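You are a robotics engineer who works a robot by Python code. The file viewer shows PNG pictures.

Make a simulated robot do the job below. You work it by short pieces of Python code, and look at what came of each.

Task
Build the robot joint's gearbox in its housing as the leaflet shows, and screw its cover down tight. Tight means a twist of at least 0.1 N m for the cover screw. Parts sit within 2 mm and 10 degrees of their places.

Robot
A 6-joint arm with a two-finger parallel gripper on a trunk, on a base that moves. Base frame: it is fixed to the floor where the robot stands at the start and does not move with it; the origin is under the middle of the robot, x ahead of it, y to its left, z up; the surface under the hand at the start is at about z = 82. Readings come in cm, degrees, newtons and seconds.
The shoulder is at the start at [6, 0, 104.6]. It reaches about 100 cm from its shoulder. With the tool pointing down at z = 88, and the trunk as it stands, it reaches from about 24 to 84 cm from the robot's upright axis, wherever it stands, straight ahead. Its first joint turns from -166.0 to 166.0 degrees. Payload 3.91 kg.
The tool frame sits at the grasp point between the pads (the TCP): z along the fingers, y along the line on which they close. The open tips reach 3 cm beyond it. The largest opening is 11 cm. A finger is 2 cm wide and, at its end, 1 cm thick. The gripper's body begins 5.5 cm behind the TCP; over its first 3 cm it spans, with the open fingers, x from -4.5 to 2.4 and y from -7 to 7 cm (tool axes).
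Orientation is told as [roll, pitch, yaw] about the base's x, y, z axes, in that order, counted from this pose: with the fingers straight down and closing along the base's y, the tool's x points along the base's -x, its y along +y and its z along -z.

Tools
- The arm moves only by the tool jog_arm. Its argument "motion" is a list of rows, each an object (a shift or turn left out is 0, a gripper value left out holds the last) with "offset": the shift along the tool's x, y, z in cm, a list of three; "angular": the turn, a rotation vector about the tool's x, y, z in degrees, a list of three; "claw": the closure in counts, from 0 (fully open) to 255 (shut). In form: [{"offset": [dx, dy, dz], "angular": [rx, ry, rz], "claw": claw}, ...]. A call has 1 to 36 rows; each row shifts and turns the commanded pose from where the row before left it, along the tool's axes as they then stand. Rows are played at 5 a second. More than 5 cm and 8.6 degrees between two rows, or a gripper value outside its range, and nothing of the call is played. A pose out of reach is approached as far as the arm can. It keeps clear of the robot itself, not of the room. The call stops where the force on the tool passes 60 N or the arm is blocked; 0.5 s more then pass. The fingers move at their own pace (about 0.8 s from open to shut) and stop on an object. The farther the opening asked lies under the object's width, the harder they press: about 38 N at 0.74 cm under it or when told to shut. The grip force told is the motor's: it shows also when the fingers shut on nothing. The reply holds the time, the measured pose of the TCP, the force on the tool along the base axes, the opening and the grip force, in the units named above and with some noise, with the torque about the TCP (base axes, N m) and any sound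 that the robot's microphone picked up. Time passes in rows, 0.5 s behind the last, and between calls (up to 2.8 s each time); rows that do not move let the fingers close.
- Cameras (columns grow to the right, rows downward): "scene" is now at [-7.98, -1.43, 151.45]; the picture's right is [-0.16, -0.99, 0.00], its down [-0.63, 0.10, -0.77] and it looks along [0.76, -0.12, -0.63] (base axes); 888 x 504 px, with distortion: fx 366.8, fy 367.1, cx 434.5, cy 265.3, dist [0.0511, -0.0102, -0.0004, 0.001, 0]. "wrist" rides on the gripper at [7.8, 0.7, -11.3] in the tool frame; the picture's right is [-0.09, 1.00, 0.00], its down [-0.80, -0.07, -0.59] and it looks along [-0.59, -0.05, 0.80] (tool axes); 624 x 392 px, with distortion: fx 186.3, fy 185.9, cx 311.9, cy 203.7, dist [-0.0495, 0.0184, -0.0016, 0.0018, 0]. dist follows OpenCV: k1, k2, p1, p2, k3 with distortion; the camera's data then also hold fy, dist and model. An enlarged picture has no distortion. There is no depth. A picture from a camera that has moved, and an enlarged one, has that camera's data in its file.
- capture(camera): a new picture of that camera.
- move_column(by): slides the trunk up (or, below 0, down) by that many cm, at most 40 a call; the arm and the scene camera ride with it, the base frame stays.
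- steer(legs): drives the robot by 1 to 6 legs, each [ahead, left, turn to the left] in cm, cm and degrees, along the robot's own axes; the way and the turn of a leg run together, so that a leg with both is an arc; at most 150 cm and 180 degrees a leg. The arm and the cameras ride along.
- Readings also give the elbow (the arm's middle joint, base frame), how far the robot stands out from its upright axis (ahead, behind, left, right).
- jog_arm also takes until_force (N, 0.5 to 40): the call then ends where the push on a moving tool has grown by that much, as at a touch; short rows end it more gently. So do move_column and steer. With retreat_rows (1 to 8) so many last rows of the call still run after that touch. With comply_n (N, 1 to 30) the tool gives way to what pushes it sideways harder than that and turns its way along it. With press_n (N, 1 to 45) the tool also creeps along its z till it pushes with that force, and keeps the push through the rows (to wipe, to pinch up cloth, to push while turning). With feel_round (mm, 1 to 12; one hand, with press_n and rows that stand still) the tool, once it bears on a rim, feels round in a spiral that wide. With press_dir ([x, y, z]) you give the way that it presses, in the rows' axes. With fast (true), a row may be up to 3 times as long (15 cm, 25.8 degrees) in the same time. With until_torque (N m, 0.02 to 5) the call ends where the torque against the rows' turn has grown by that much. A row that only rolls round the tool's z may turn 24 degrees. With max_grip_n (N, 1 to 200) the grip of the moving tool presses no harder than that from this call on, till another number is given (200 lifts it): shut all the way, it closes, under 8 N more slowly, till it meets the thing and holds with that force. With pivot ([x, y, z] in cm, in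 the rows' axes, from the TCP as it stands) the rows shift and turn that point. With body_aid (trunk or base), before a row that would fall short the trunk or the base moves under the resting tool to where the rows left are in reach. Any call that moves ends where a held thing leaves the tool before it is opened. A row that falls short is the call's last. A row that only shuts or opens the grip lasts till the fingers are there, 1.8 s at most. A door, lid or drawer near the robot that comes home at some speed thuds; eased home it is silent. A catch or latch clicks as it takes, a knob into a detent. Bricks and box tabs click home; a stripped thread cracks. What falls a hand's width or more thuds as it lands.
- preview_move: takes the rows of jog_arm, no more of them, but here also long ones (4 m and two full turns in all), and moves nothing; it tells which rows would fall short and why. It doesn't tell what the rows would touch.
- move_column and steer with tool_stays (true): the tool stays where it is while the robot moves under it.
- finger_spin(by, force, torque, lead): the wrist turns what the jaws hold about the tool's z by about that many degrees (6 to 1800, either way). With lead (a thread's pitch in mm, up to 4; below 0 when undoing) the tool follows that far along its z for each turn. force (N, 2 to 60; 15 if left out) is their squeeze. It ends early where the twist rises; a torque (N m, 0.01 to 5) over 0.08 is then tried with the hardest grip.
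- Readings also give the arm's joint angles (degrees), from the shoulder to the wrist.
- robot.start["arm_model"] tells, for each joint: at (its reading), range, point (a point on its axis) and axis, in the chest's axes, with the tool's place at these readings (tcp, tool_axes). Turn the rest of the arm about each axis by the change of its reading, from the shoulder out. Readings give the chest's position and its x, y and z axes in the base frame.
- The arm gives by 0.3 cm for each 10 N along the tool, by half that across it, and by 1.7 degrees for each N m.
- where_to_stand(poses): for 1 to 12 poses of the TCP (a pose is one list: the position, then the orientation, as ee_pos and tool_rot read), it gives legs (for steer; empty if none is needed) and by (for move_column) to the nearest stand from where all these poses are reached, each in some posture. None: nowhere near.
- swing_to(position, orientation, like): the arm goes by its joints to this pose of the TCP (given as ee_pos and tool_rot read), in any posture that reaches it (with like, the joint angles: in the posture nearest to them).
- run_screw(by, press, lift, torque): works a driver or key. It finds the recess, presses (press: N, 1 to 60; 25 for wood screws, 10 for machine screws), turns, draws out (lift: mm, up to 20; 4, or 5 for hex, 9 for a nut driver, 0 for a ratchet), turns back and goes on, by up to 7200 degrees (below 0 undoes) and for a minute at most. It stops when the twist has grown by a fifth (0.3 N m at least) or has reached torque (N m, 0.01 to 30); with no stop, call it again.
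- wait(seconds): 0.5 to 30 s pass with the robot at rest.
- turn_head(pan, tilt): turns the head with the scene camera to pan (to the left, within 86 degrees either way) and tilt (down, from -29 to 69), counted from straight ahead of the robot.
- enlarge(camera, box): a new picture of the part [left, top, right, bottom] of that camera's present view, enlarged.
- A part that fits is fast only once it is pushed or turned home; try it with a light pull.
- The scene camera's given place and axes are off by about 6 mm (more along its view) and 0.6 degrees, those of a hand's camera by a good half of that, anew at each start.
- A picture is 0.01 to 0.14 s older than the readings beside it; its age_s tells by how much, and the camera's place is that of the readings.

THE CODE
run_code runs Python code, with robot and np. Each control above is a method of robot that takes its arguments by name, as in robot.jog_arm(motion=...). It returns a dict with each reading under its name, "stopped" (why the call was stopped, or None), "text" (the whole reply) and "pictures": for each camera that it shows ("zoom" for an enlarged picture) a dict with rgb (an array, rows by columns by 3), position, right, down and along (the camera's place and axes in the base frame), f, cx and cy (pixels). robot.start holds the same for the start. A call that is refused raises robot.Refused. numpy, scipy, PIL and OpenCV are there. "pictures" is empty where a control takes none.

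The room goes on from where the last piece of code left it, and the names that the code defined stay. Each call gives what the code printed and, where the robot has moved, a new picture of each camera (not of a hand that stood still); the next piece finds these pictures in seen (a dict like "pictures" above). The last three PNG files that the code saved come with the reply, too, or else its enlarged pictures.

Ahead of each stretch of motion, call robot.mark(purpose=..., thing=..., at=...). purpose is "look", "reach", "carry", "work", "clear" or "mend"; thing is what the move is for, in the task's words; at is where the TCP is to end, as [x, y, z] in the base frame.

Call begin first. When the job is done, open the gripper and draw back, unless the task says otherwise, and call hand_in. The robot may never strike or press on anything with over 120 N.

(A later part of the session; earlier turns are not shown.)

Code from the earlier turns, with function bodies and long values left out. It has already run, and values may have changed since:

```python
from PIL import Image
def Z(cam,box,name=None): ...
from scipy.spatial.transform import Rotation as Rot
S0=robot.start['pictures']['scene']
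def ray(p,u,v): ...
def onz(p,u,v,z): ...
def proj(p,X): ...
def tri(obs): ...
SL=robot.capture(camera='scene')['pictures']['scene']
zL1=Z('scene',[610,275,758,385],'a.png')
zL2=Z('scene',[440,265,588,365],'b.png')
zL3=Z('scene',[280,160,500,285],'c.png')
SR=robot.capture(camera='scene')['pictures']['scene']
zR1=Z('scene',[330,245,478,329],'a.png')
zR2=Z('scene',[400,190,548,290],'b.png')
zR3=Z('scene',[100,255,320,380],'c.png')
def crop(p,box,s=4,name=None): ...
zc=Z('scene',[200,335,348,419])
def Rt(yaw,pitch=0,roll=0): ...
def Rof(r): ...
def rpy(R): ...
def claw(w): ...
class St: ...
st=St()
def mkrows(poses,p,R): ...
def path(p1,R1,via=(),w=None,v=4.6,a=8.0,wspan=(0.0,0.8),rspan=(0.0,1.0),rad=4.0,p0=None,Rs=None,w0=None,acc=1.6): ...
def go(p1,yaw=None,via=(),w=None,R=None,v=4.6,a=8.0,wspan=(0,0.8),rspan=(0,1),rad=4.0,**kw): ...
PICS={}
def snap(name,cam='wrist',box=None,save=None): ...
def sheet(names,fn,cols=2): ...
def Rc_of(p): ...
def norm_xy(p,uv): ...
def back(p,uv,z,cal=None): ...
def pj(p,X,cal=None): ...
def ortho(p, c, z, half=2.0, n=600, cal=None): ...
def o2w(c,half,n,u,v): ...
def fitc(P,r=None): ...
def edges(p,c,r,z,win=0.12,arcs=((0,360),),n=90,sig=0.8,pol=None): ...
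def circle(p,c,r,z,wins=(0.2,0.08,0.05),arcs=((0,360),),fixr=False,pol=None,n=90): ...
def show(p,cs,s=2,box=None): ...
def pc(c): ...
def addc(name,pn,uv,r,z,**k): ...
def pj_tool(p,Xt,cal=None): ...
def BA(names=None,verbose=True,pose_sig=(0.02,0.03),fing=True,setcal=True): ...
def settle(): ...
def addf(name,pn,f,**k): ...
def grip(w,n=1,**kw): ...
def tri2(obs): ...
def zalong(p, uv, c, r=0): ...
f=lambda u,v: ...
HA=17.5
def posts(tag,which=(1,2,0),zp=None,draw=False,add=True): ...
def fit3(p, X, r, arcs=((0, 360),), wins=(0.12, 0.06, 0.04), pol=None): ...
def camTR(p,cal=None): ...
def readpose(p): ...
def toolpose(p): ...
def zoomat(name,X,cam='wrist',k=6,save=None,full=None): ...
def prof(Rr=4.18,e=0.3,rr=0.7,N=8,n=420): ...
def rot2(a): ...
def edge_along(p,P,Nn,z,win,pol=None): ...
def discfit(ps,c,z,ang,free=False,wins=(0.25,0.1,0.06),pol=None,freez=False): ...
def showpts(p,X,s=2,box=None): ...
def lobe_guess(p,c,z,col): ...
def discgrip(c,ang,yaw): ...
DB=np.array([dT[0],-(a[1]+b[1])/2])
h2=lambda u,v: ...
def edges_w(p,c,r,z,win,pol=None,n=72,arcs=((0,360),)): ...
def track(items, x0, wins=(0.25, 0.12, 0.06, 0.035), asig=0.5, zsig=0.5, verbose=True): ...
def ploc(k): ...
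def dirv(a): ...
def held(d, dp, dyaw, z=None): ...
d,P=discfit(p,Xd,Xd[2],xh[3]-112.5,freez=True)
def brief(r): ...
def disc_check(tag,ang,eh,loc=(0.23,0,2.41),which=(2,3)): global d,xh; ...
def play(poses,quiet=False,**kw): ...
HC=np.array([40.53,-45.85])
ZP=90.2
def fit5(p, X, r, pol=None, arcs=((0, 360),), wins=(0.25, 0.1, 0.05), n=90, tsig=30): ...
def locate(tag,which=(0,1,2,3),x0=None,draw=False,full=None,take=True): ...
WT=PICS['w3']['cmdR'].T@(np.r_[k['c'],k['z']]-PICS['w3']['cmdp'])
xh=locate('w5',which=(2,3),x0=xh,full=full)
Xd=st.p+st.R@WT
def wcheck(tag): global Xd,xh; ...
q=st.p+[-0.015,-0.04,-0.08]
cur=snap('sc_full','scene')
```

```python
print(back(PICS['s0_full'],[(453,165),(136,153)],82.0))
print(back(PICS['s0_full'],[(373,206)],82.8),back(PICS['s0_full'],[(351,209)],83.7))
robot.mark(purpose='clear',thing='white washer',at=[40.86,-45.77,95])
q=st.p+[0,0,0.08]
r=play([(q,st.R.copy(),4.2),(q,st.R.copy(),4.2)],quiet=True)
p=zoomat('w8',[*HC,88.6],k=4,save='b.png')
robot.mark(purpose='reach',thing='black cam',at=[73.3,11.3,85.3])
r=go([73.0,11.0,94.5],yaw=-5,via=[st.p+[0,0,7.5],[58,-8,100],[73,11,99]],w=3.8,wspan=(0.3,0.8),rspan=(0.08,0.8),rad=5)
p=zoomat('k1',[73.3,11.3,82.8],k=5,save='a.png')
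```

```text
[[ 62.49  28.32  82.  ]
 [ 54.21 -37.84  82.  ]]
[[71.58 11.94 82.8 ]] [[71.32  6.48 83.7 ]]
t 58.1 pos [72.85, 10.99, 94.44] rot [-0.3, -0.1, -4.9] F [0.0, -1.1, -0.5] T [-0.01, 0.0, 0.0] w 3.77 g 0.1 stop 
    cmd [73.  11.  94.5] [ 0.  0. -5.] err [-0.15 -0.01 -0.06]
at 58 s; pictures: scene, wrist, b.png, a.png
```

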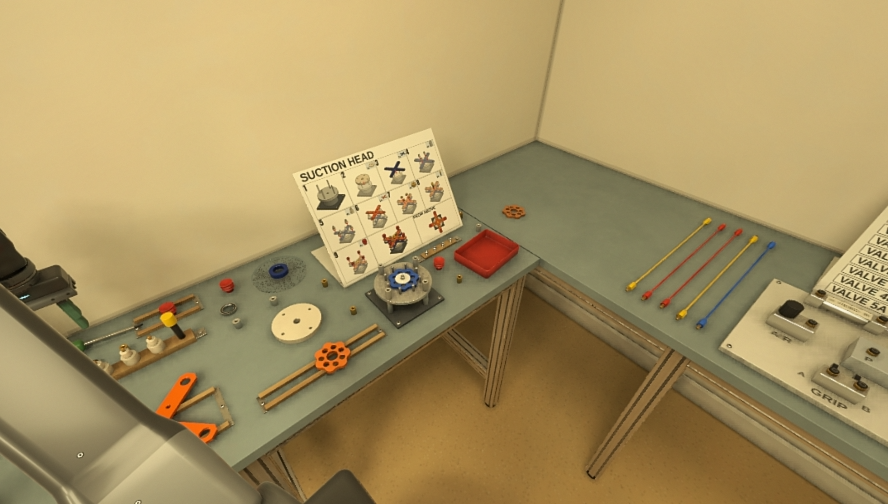

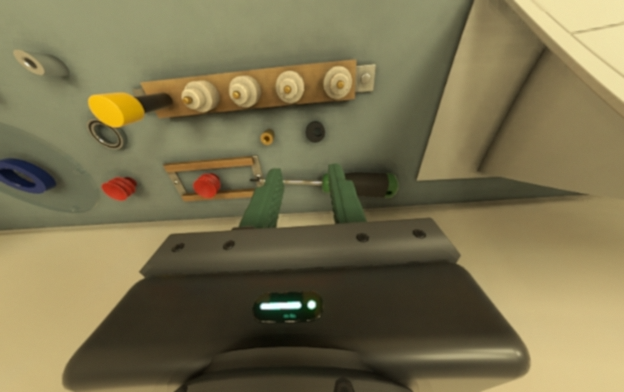

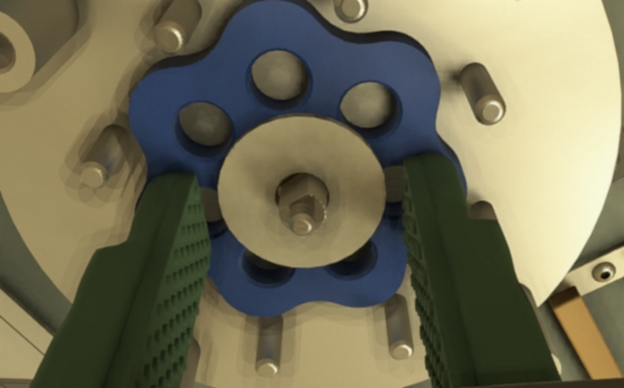

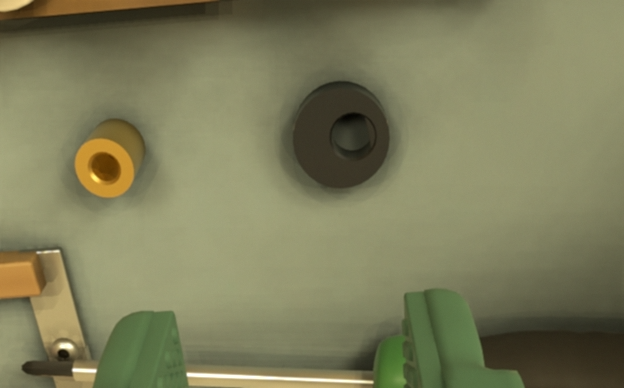

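```python
p=zoomat('k1b',[71.8,12,82.8],k=6)
X0=back(PICS['k1'],(340,138),82.8)[0]
k=fit3(p,X0,1.197,wins=(0.15,0.06,0.04),arcs=((-110,110),)); pc(k)
k=circle(p,X0[:2],1.197,82.75,wins=(0.15,0.06,0.04),arcs=((-110,110),)); pc(k)
im=np.array(ortho(p,k['c'],82.75,1.5,600)).astype(float); im=np.clip((im-20)*3.2,0,255).astype(np.uint8); Image.fromarray(im).save('a.png')
f=snap('k1f'); ortho(f,k['c'],83.5,10,600).save('b.png')
p8=zoomat('k1r',[71.4,6.5,83.7]); kr=circle(p8,back(PICS['k1'],(104,168),83.7)[0],0.7,83.7,wins=(0.1,0.05),pol=(-1,0,0.3)); pc(kr)
zoomat('k1s',[*HC,88.6],cam='scene',save='c.png')
```

```text
c [72.038, 12.174] r 1.197 z 82.64 inl 0.98 rms 0.0047
c [72.008, 12.176] r 1.191 z 82.75 inl 0.98 rms 0.0047
c [71.441, 6.488] r 0.699 z 83.70 inl 1.00 rms 0.0034
at 58 s; pictures: a.png, b.png, c.png
```

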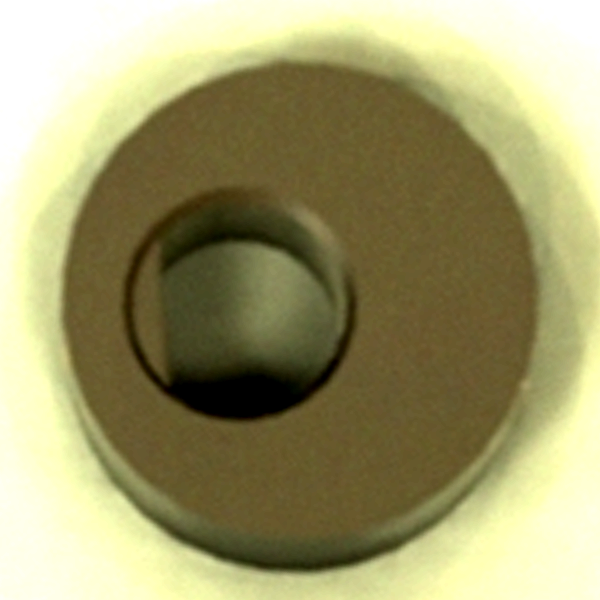

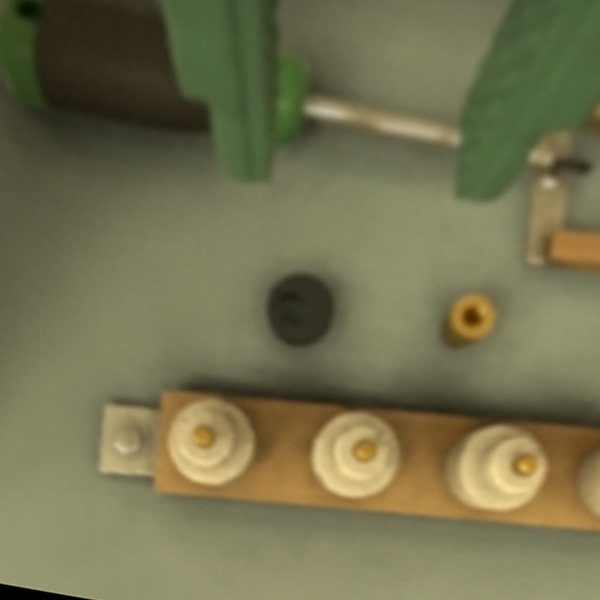

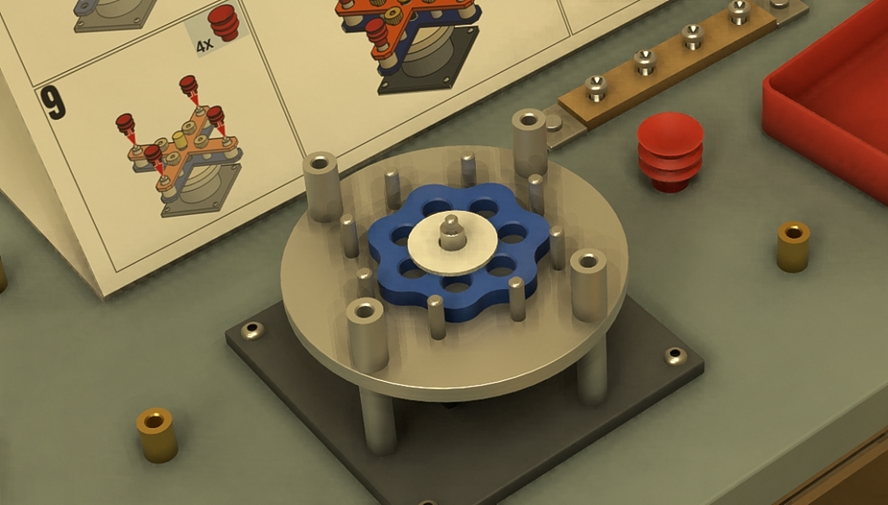

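```python
KC=np.array([72.02,12.17])
r=go([*KC,85.3],yaw=33,via=[[*KC,90.5]],w=3.5,v=2.2,rspan=(0,0.6),until_force=6)
p=zoomat('k2',[*KC,82.7],k=6)
k=fit3(p,[*KC,82.7],1.197,wins=(0.3,0.1,0.05,0.04),arcs=((-75,140),)); pc(k); print('in tool',st.R.T@(np.r_[k['c'],k['z']]-st.p))
show(p,[k],2).save('a.png')
```

```text
t 62.3 pos [71.8, 12.2, 85.15] rot [0.0, 0.3, 33.2] F [-0.7, 0.0, -0.6] T [-0.04, 0.0, 0.04] w 3.59 g 0.0 stop 
    cmd [72.02 12.17 85.3 ] [ 0.  0. 33.] err [-0.22  0.03 -0.15]
c [71.951, 12.24] r 1.197 z 82.84 inl 0.92 rms 0.0049
in tool [0.02 0.1  2.46]
at 62 s; pictures: scene, wrist, a.png
```

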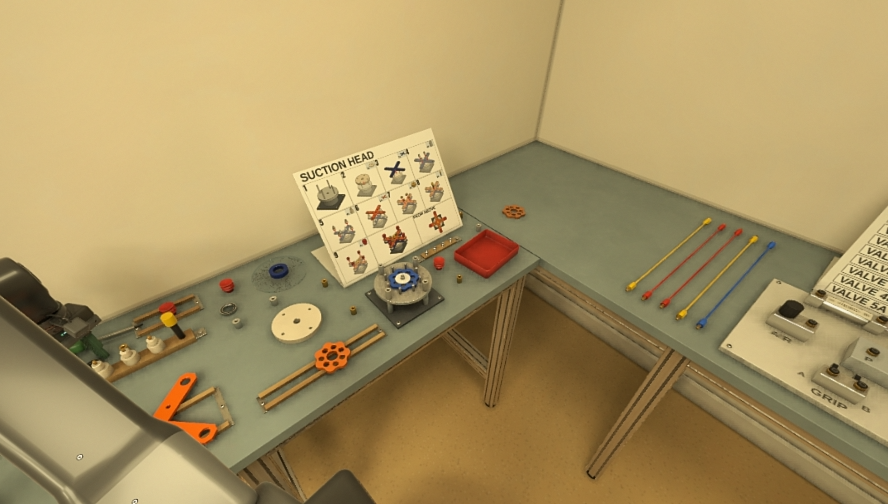

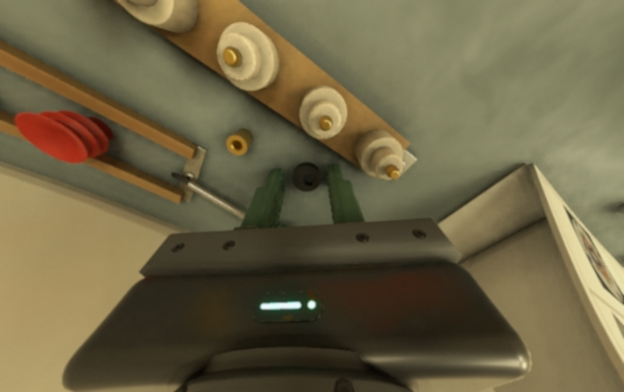

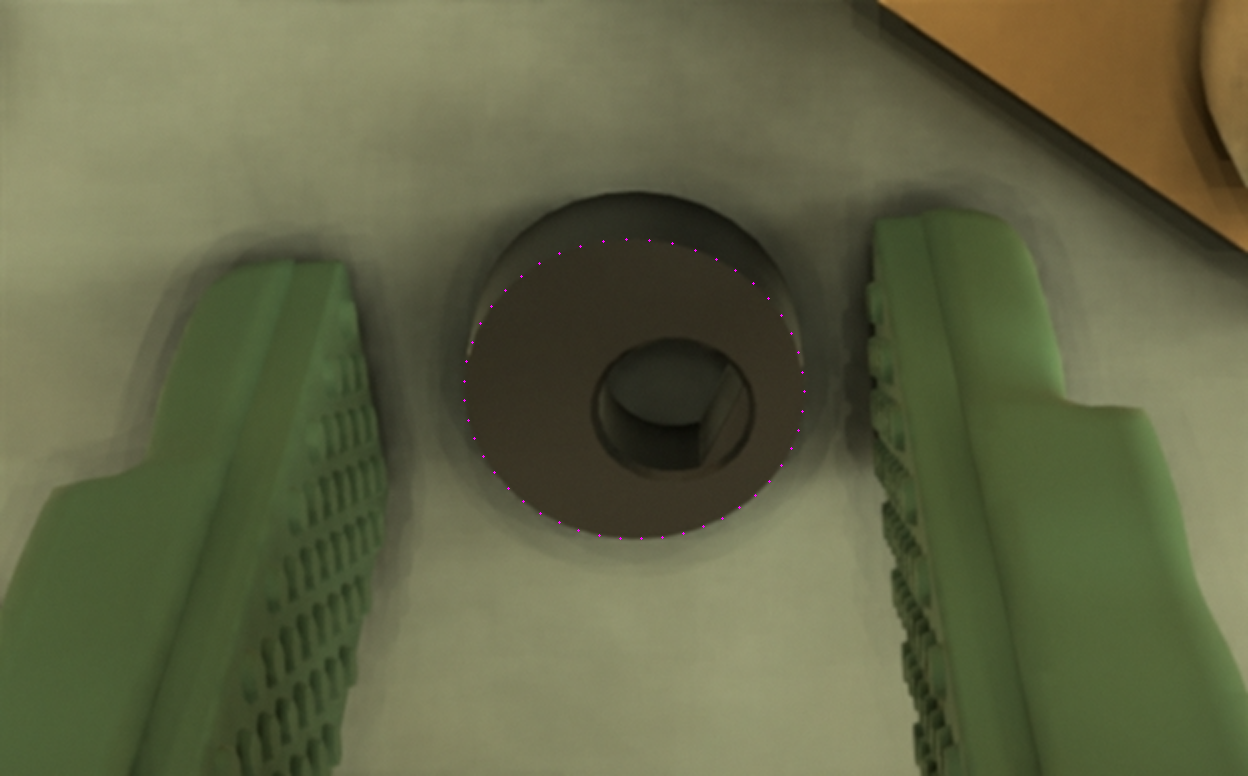

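```python
def path(p1,R1,via=(),w=None,v=4.6,a=8.2,wspan=(0.0,0.8),rspan=(0.0,1.0),rad=4.0,p0=None,Rs=None,w0=None,acc=1.6,turn=None):
    p0=st.p if p0 is None else p0; Rs=st.R if Rs is None else Rs; w0=st.w if w0 is None else w0
    P=[np.array(p0,float)]+[np.array(x,float) for x in via]+[np.array(p1,float)]
    P=[P[0]]+[P[i] for i in range(1,len(P)) if np.linalg.norm(P[i]-P[i-1])>1e-6]
    if len(P)==1: P=P*2
    pts=[P[0]]
    for i in range(1,len(P)-1):
        d0=P[i-1]-P[i]; d1=P[i+1]-P[i]; l0=np.linalg.norm(d0); l1=np.linalg.norm(d1)
        r0=min(rad,l0*(0.9 if i==1 else 0.5)); r1=min(rad,l1*(0.9 if i==len(P)-2 else 0.5))
        A=P[i]+d0/l0*r0; B=P[i]+d1/l1*r1
        for t in np.linspace(0,1,15): pts.append((1-t)**2*A+2*t*(1-t)*P[i]+t*t*B)
    pts.append(P[-1]); pts=np.array(pts)
    s=np.r_[0,np.cumsum(np.linalg.norm(np.diff(pts,axis=0),axis=1))]; L=s[-1]
    tz=0.0 if turn is None else turn
    Rz=lambda t:Rot.from_euler('z',t,degrees=True).as_matrix()
    rv=Rot.from_matrix(Rz(-tz)@R1@Rs.T).as_rotvec(); ang=np.degrees(np.linalg.norm(rv))+abs(tz)
    for n in range(1,200):
        k=max(1.0,min(max(v/acc,3 if L>20 else 1),(n+1)/2))
        sp=np.array([min(1,(i+1)/k,(n-i)/k) for i in range(n)]); u=np.cumsum(sp)/sp.sum()
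        ur=np.clip((u-rspan[0])/(rspan[1]-rspan[0]),0,1)
        if np.max(np.diff(np.r_[0,u]))*L<=v and np.max(np.diff(np.r_[0,ur]))*ang<=a: break
    out=[]
    for ui,ri in zip(u,ur):
        q=np.array([np.interp(ui*L,s,pts[:,j]) for j in range(3)]) if L>1e-9 else P[-1]
        Q=Rz(tz*ri)@Rot.from_rotvec(rv*ri).as_matrix()@Rs
        ww=None if w is None else w0+(w-w0)*float(np.clip((ui-wspan[0])/(wspan[1]-wspan[0]),0,1))
        out.append((q,Q,ww))
    return out
def go(p1,yaw=None,via=(),w=None,R=None,v=4.6,a=8.2,wspan=(0,0.8),rspan=(0,1),rad=4.0,turn=None,**kw):
    R1=R if R is not None else (st.R if yaw is None else Rt(yaw))
    return play(path(p1,R1,via,w,v,a,wspan,rspan,rad,turn=turn),**kw)
q=st.p+st.R@[0,0.06,-0.04]
r=play([(q,st.R.copy(),3.0),(q,st.R.copy(),1.4)])
Rg=Rt(-155); hole_t=Rg.T@np.r_[0.297*dirv(-95),0]; HC=np.array([40.6,-45.85]); tp=HC-(Rg@hole_t)[:2]
robot.mark(purpose='carry',thing='black cam',at=[*tp,91.8])
poses=path([*tp,93.8],Rg,via=[st.p+[0,0,13],[57,-12,99],[*tp,98]],turn=-188,rspan=(0.07,0.95),rad=4)
print(len(poses))
r=play(poses)
full=snap('_full'); xh=locate('k3',which=(0,1,3),full=full,draw='b.png')
Xd=st.p+st.R@[0.02,0,2.5]; p=zoomat('k3',Xd,full=full)
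k=fit3(p,Xd,1.197,wins=(0.15,0.06,0.04),arcs=((155,295),(120,135),(-35,85))); pc(k); print('in tool',st.R.T@(np.r_[k['c'],k['z']]-st.p))
def bright(im,g=3.0,o_=15): return Image.fromarray(np.clip((np.array(im).astype(float)-o_)*g,0,255).astype(np.uint8))
sheet([show(p,[k],3,(200,80,420,300)),bright(ortho(p,k['c'],k['z'],1.5,660))],'a.png')
```

```text
t 63.4 pos [71.89, 12.3, 85.21] rot [0.0, 0.4, 33.2] F [-0.4, 0.5, 0.1] T [-0.01, 0.02, -0.01] w 2.26 g 33.5 stop 
    cmd [71.99 12.22 85.34] [ 0.  0. 33.] err [-0.1   0.08 -0.13]
29
t 70.3 pos [40.63, -45.56, 93.71] rot [0.2, -0.3, -155.0] F [-0.6, -0.2, 0.2] T [0.02, -0.01, 0.01] w 2.26 g 33.2 stop 
    cmd [ 40.63 -45.55  93.8 ] [   0.    0. -155.] err [ 0.   -0.01 -0.09]
 fit [40.411, -45.99, 90.314, 17.497] inl [1.0, 0.12, 1.0, 0.92, 1.0, 0.51]
 fit [40.411, -45.992, 90.312, 17.484] inl [1.0, 0.79, 1.0, 1.0, 1.0, 0.96]
c [40.702, -45.499] r 1.197 z 91.30 inl 0.91 rms 0.0058
in tool [ 0.09 -0.02  2.5 ]
at 70 s; pictures: scene, wrist, b.png, a.png
```

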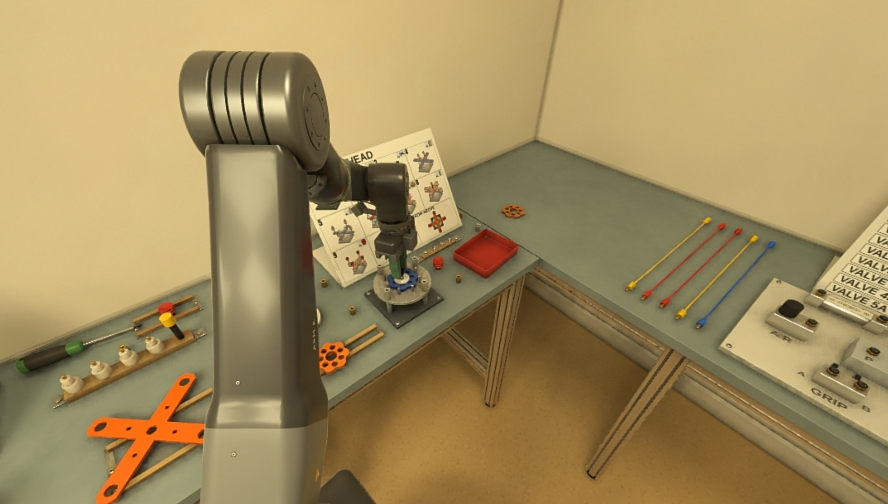

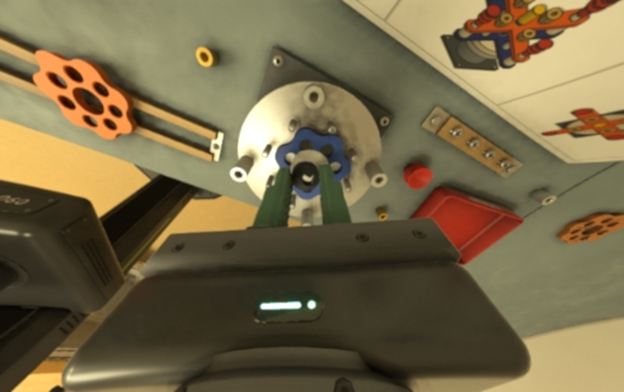

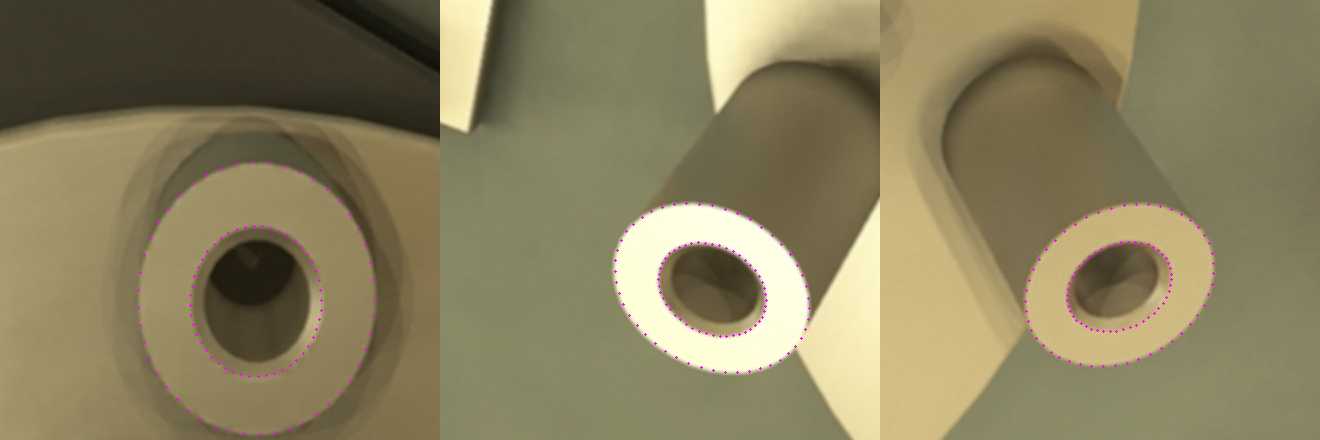

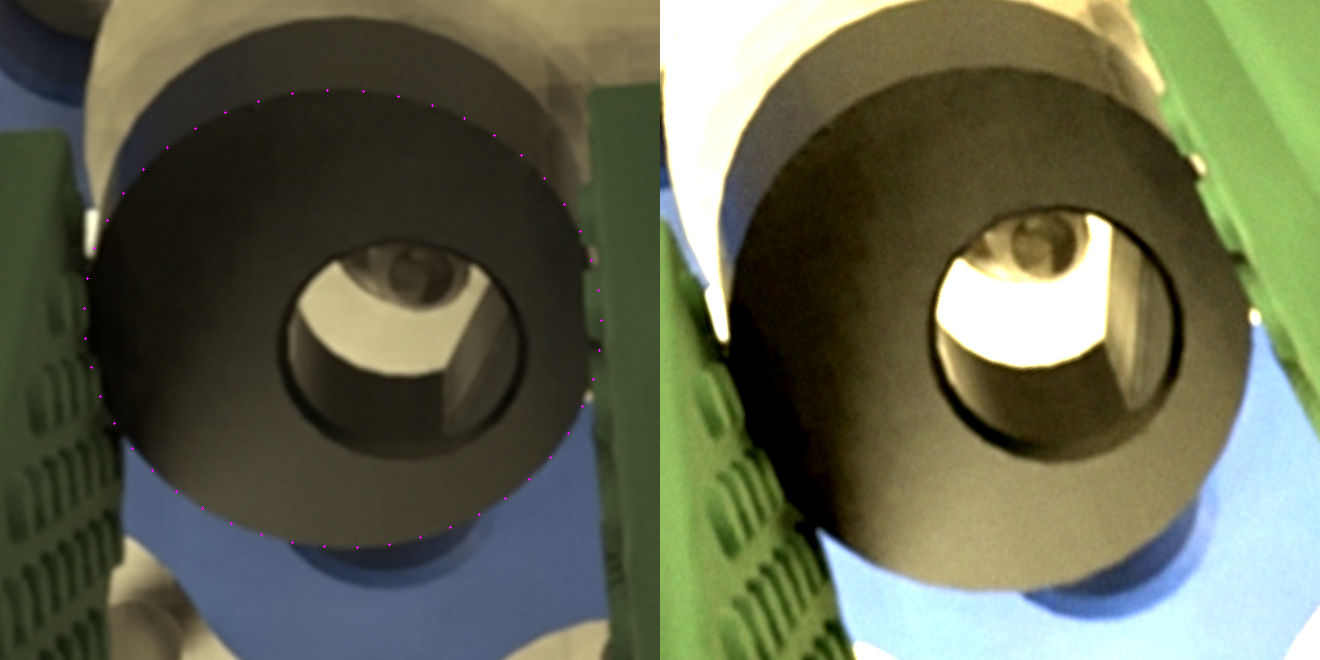

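```python
hh=circle(p,k['c']+0.3*dirv(-94),0.578,k['z'],wins=(0.04,0.025),pol=(1,1,1),arcs=((140,340),)); pc(hh)
hh=circle(p,k['c']+0.3*dirv(-94),0.578,k['z'],wins=(0.04,0.025),pol=(1,1,1)); pc(hh); print(np.degrees(np.arctan2(*(hh['c']-k['c'])[::-1])),np.linalg.norm(hh['c']-k['c']))
HOLE=st.R.T@(np.r_[k['c']+0.297*dirv(-93.8),k['z']]-st.p); print(HOLE)
h=st.p+st.R@HOLE
q,Q=held(h,[*(xh[:2]-h[:2]),(xh[2]-0.95+0.25+0.8)-h[2]],-1.3)
r=go(q,R=Q,via=[[q[0],q[1],st.p[2]-0.2]],v=0.5,until_force=4)
def kcheck(tag):
    global xh,h
    full=snap('_full'); xh=locate(tag,which=(0,1,3),x0=xh,full=full); h=st.p+st.R@HOLE
    p=zoomat(tag,h,k=6,full=full); print('need',xh[:2]-h[:2],'bottom over shoulder',h[2]-0.8-(xh[2]-0.95))
    bright(show(p,[(*h,0.578),(*xh[:2],xh[2]-0.95,0.48)],3,(170,50,460,320)),1.8,5).save('a.png')
kcheck('k4')
```

```text
c [40.682, -45.799] r 0.584 z 91.30 inl 1.00 rms 0.0042
c [40.687, -45.796] r 0.588 z 91.30 inl 1.00 rms 0.0057
-92.9178148375426 0.2977446221436867
[-0.05  0.24  2.5 ]
t 71.2 pos [40.31, -45.64, 93.04] rot [0.1, -0.2, -156.2] F [-0.7, -0.2, -0.1] T [0.01, 0.02, -0.01] w 2.26 g 33.3 stop 
    cmd [ 40.36 -45.75  92.91] [   0.     0.  -156.3] err [-0.05  0.11  0.13]
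 fit [40.539, -45.998, 90.251, 17.48] inl [1.0, 0.1, 1.0, 0.93, 1.0, 0.54]
 fit [40.539, -45.999, 90.249, 17.47] inl [1.0, 0.81, 1.0, 1.0, 1.0, 1.0]
need [ 0.13 -0.01] bottom over shoulder 0.3127011215855475
at 71 s; pictures: scene, wrist, a.png
```

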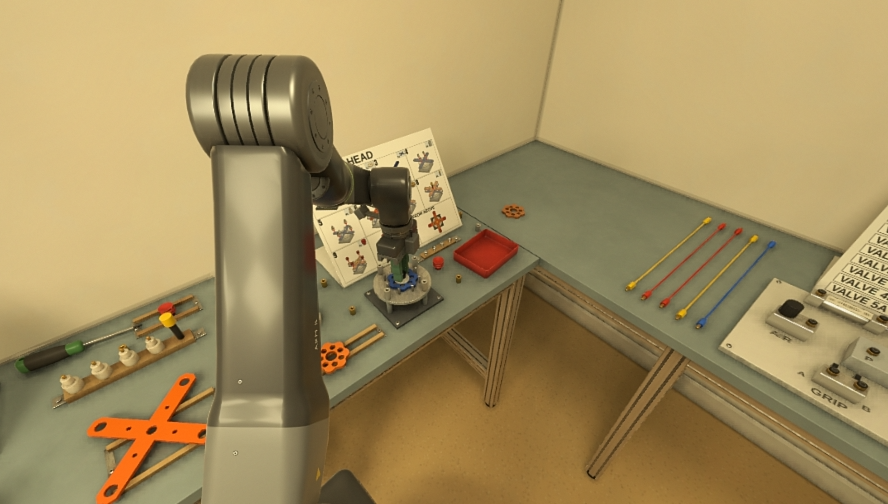

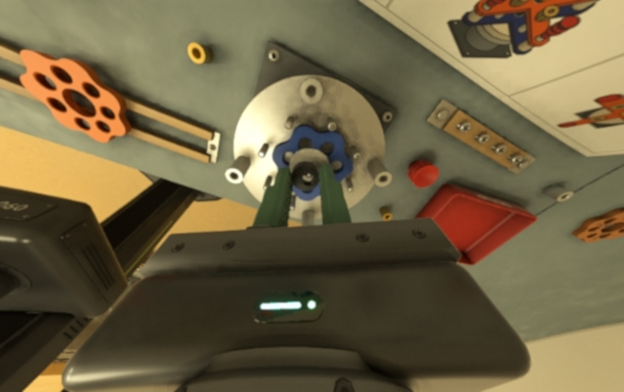

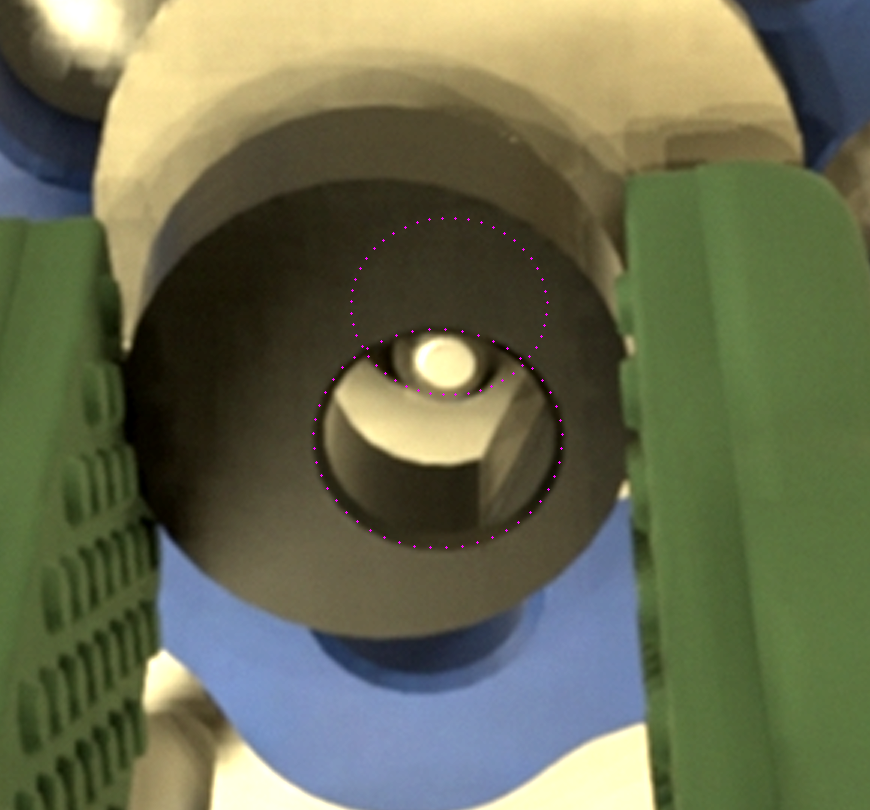

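```python
q=st.p+[0.09,-0.02,-0.15]
r=play([(q,st.R.copy(),None)],quiet=True); kcheck('k5')
nd=xh[:2]-h[:2]
if np.linalg.norm(nd)<0.07:
    q=st.p+np.r_[nd*0.5+[0,-0.01],-0.05]
    r=play([(q,st.R.copy(),None)]+path(q+[0,0,-1.2],st.R,p0=q,v=0.2),until_force=6); kcheck('k6')
```

```text
fit [40.518, -46.028, 90.235, 17.441] inl [1.0, 0.18, 1.0, 0.92, 1.0, 0.51]
 fit [40.518, -46.03, 90.233, 17.425] inl [1.0, 0.79, 1.0, 0.99, 1.0, 1.0]
need [ 0.02 -0.02] bottom over shoulder 0.17893294005477856
t 74.1 pos [40.43, -45.75, 91.88] rot [0.1, -0.2, -156.2] F [1.0, 0.4, 0.6] T [0.02, -0.03, 0.02] w 2.26 g 33.9 stop stopped in row 8: the force on the tool changed by as much as was asked; the commanded pose now lies on the row's line, as far along as the tool got
    cmd [ 40.46 -45.79  91.88] [   0.     0.  -156.3] err [-0.03  0.04  0.  ]
 fit [40.481, -46.009, 90.252, 17.462] inl [1.0, 0.21, 1.0, 0.9, 1.0, 0.5]
 fit [40.48, -46.011, 90.25, 17.455] inl [1.0, 0.79, 1.0, 1.0, 1.0, 1.0]
need [-0.03  0.02] bottom over shoulder -0.721861615663073
at 74 s; pictures: scene, wrist, a.png
```

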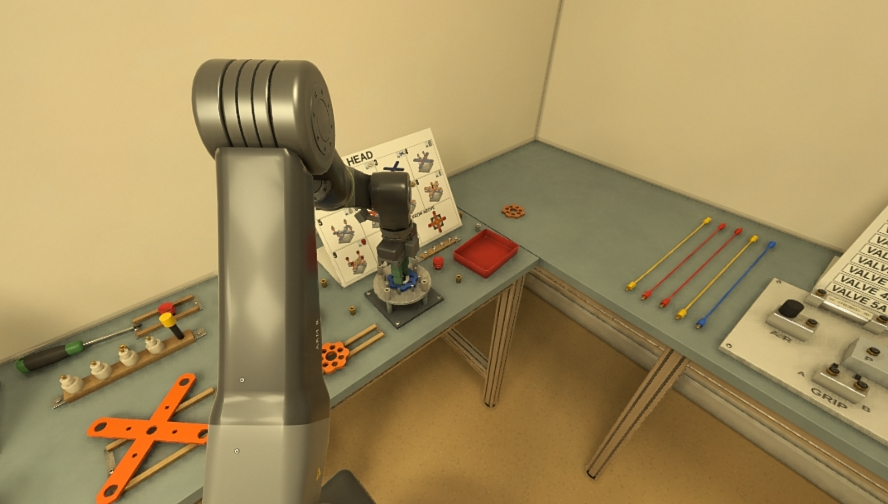

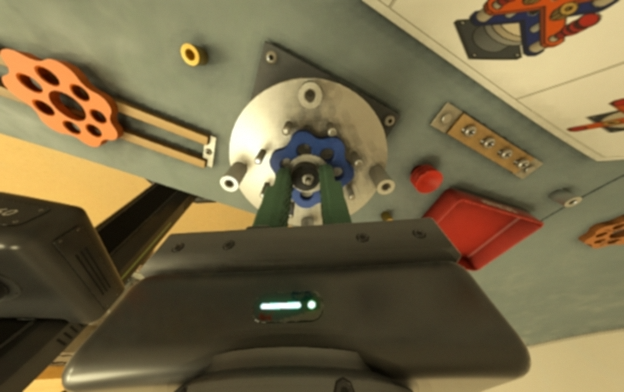

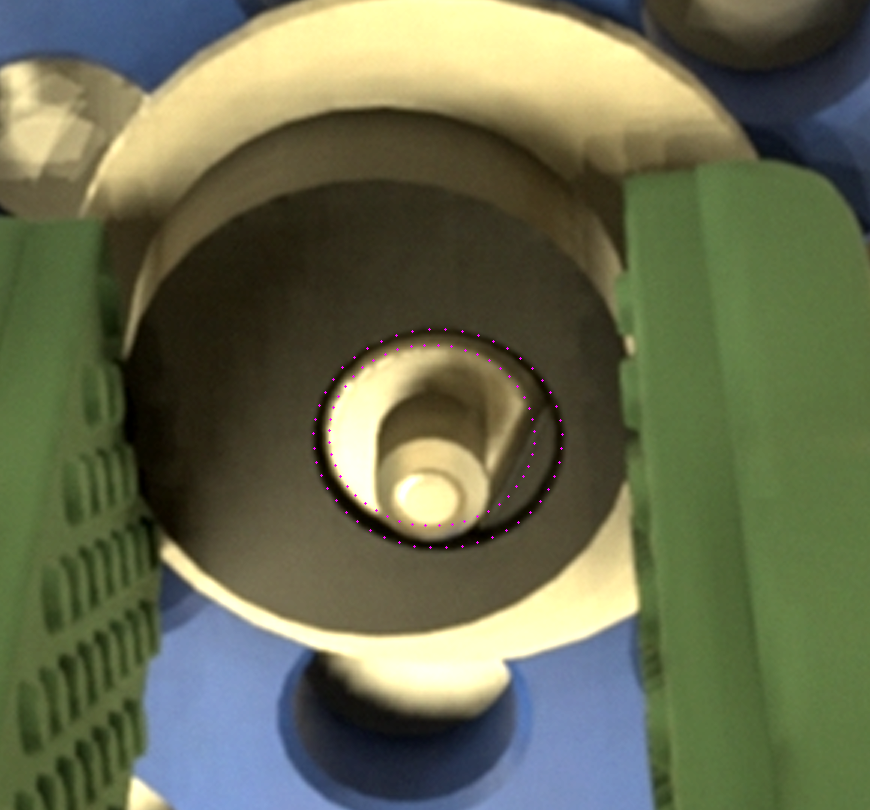

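```python
full=snap('_full'); zoomat('k6_screws',[47.7,-66.5,83.5],k=5,full=full,save='b.png'); zoomat('k6_r4',[45.5,-33.9,83.7],full=full)
OR=np.array([37.62,-23.12]); tb=OR-Rt(-88.6)[:2,:2]@DB
robot.mark(purpose='clear',thing='black cam',at=[40.46,-45.79,95])
r=grip(3.2,quiet=True)
robot.mark(purpose='reach',thing='orange disc',at=[*tb,86.1])
r=go([*tb,88.6],yaw=-88.6,via=[st.p+[0,0,4.5],[*tb,96]],w=8.7,wspan=(0.2,0.7),rspan=(0.1,0.85),rad=3)
p=zoomat('o1',[*OR,83.72],k=3)
k=circle(p,OR,1.214,83.72,wins=(0.35,0.1,0.05)); pc(k); x,P=discfit(p,k['c'],83.72,11.18,freez=True)
showpts(p,np.c_[P,np.full(len(P),x[5])],2).save('a.png')
```

```text
t 78.1 pos [37.53, -23.34, 88.58] rot [-0.1, -0.1, -88.3] F [-0.5, 0.3, 0.5] T [0.01, 0.03, 0.01] w 8.67 g 0.0 stop 
    cmd [ 37.59 -23.4   88.6 ] [  0.    0.  -88.6] err [-0.06  0.06 -0.02]
c [37.527, -23.234] r 1.217 z 83.72 inl 0.99 rms 0.0061
disc [37.537, -23.175, 11.191, 3.169, 0.297, 83.843] inl 0.93 n 210
at 78 s; pictures: scene, wrist, b.png, a.png
```

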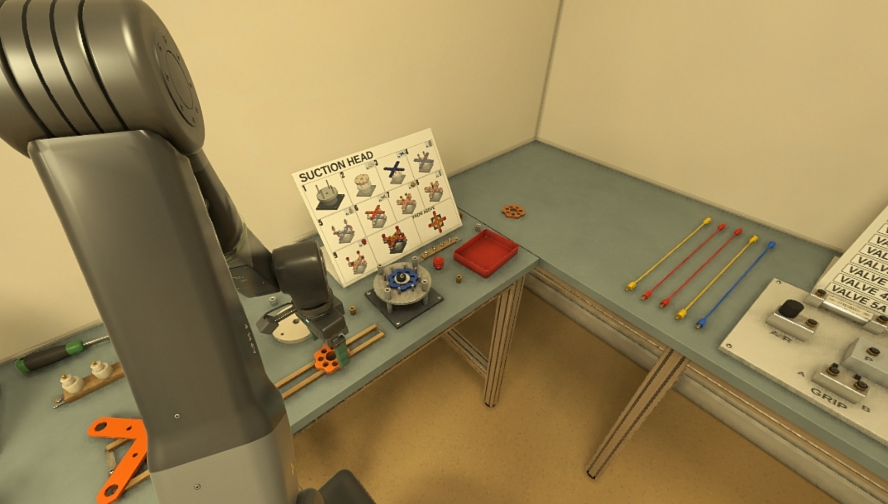

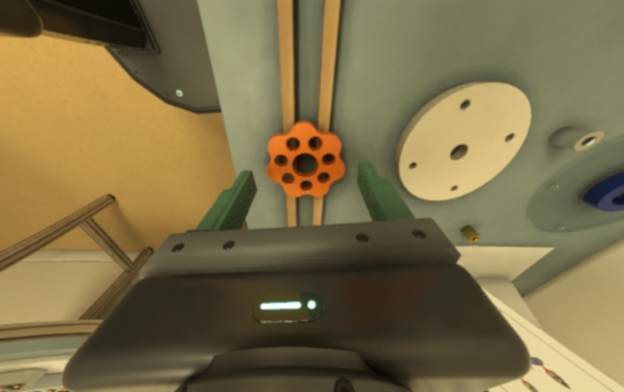

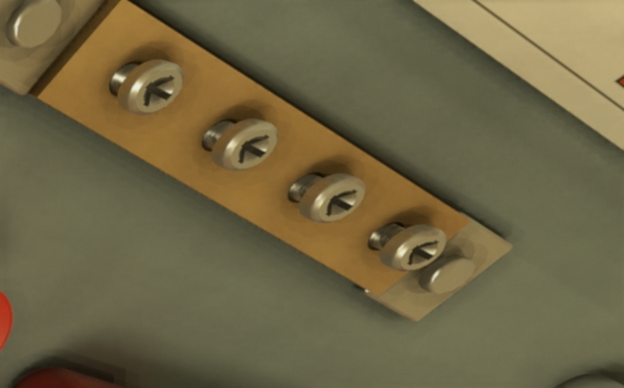

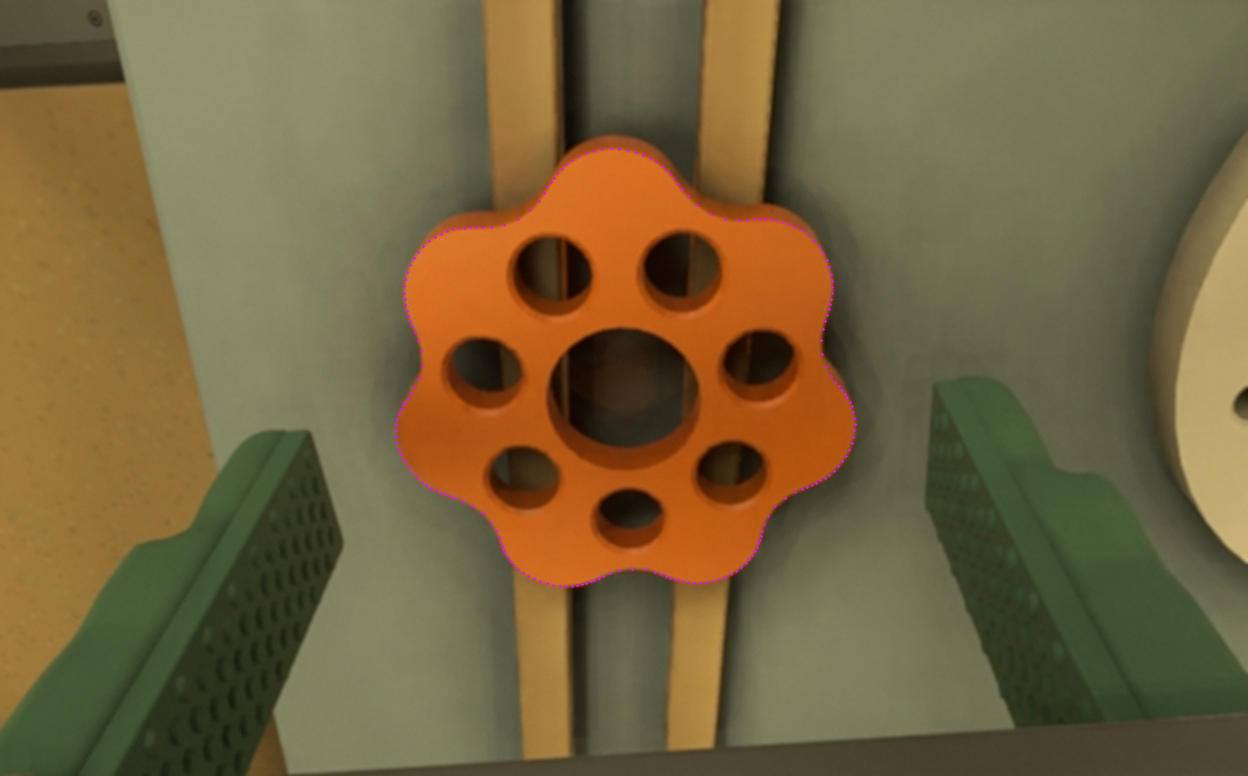

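```python
tb=x[:2]-Rt(-88.6)[:2,:2]@DB
q=np.r_[tb,x[5]+2.42]
r=play(path(q,st.R,v=1.2,w=8.3),until_force=6)
p=zoomat('o2',[*x[:2],x[5]],k=3); x,P=discfit(p,x[:2],x[5],11.19,freez=True); e_=st.R.T@(np.r_[x[:2],x[5]]-st.p); print('in tool',e_)
dq=st.R@(e_-[*DB,2.45])*0.75
assert np.linalg.norm(dq)<0.35
q=st.p+dq
r=play([(q,st.R.copy(),7.9),(q,st.R.copy(),6.4)])
assert 7.0<r['width']<7.5
HC=np.array([40.52,-45.95]); CO=HC+0.297*dirv(85); tp=CO-Rt(-117.5)[:2,:2]@DB
robot.mark(purpose='carry',thing='orange disc',at=[*tp,91.8])
r=go([*tp,94.2],yaw=-117.5,via=[st.p+[0,0,10],[*tp,96.5]],rad=3.5,rspan=(0.15,0.9))
xh=np.r_[HC,ZP,HA]
tg=disc_check('o3',67.5,0,loc=(0.25,0,2.43),which=(0,1,2,3))
```

```text
t 79.5 pos [37.41, -23.46, 86.22] rot [-0.2, 0.0, -88.3] F [-0.1, -0.1, 0.7] T [0.05, -0.01, 0.01] w 8.32 g 0.1 stop 
    cmd [ 37.51 -23.45  86.26] [  0.    0.  -88.6] err [-0.1  -0.01 -0.04]
disc [37.611, -23.212, 11.117, -91.904, 0.297, 83.774] inl 0.97 n 210
in tool [0.24 0.11 2.49]
t 80.6 pos [37.52, -23.42, 86.12] rot [0.0, -0.3, -88.3] F [0.9, -0.1, 0.5] T [-0.02, 0.0, -0.02] w 7.28 g 33.3 stop 
    cmd [ 37.57 -23.48  86.23] [  0.    0.  -88.6] err [-0.05  0.06 -0.11]
t 83.1 pos [40.29, -45.87, 94.3] rot [0.2, -0.4, -117.6] F [-0.7, 0.1, 0.7] T [-0.03, 0.01, 0.03] w 7.28 g 33.5 stop 
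    cmd [ 40.39 -45.88  94.2 ] [   0.     0.  -117.5] err [-0.1   0.01  0.1 ]
 fit [40.512, -46.027, 90.279, 17.615] inl [0.96, 0.57, 0.75, 0.9, 0.99, 0.71, 0.64, 0.38]
 fit [40.512, -46.029, 90.279, 17.599] inl [0.99, 0.76, 0.83, 1.0, 1.0, 0.82, 0.69, 0.61]
disc [40.559, -45.576, 85.058, -135.735, 0.297, 91.697] inl 0.89 n 210
in tool [0.35 0.01 2.5 ]
need [-0.02 -0.16] 0.04098088480994022 top over plate 4.067618311456698
at 83 s; pictures: scene, wrist, a.png
```

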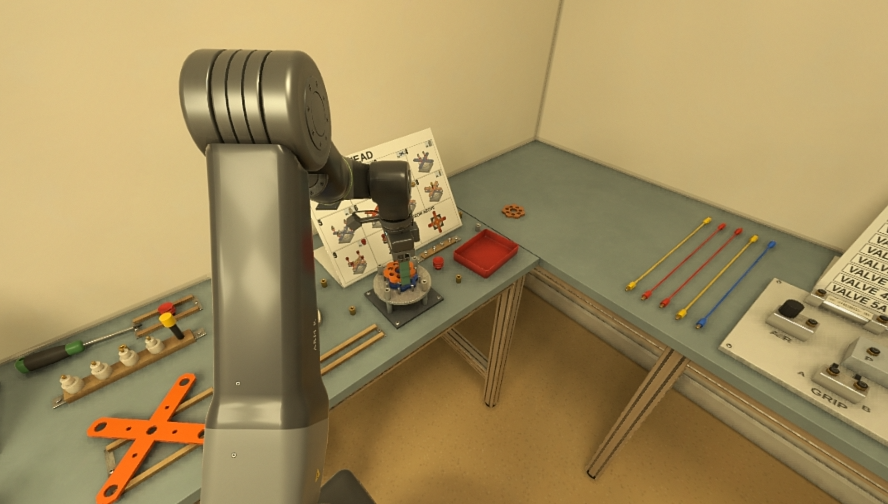

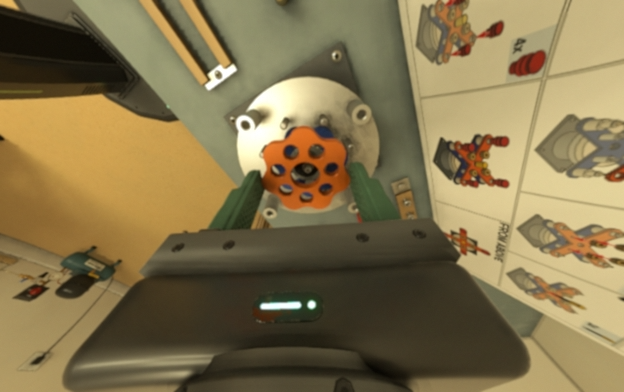

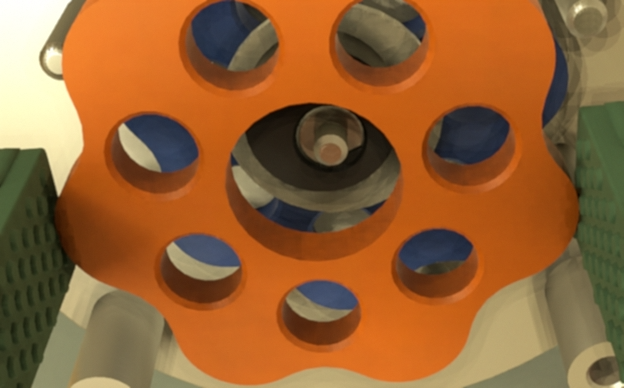

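```python
p6=PICS['o3c']; kc=circle(p6,tg,1.197,xh[2]-2.65+1.78,wins=(0.12,0.05),arcs=((190,300),),pol=(1,1,1),fixr=True); pc(kc); print('cam rel nominal',kc['c']-tg)
q=st.p+np.r_[(tg-d[:2])*0.75,-1.27]
r=go(q,via=[[q[0],q[1],st.p[2]-0.3]],v=0.6,until_force=4)
tg=disc_check('o4',67.5,0,loc=(0.35,0,2.5),which=(0,1))
p6=PICS['o4c']; kc=circle(p6,tg,1.197,xh[2]-2.65+1.78,wins=(0.1,0.05),arcs=((190,300),),pol=(1,1,1),fixr=True); pc(kc); print('cam rel nominal',kc['c']-tg,'need',kc['c']-d[:2])
show(p6,[kc,(*d[:2],d[5]-0.75,1.213)],3,(130,50,500,340)).save('a.png')
```

```text
c [40.521, -45.725] r 1.197 z 89.41 inl 1.00 rms 0.0043
cam rel nominal [-0.02  0.01]
t 84.0 pos [40.43, -46.0, 92.89] rot [0.2, -0.4, -117.6] F [0.8, -0.3, -0.7] T [0.01, 0.0, 0.02] w 7.28 g 33.0 stop 
    cmd [ 40.37 -46.    92.93] [   0.     0.  -117.5] err [ 0.06 -0.   -0.04]
 fit [40.532, -46.039, 90.374, 17.558] inl [0.99, 0.57, 0.82, 0.89]
 fit [40.53, -46.039, 90.374, 17.547] inl [0.99, 0.75, 0.83, 1.0]
disc [40.546, -45.689, 85.126, 3.713, 0.297, 90.433] inl 0.85 n 210
in tool [0.35 0.01 2.5 ]
need [ 0.01 -0.05] -0.07942450751058061 top over plate 2.708567001588648
c [40.552, -45.729] r 1.197 z 89.50 inl 0.93 rms 0.0031
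cam rel nominal [-0.    0.01] need [ 0.01 -0.04]
at 84 s; pictures: scene, wrist, a.png
```

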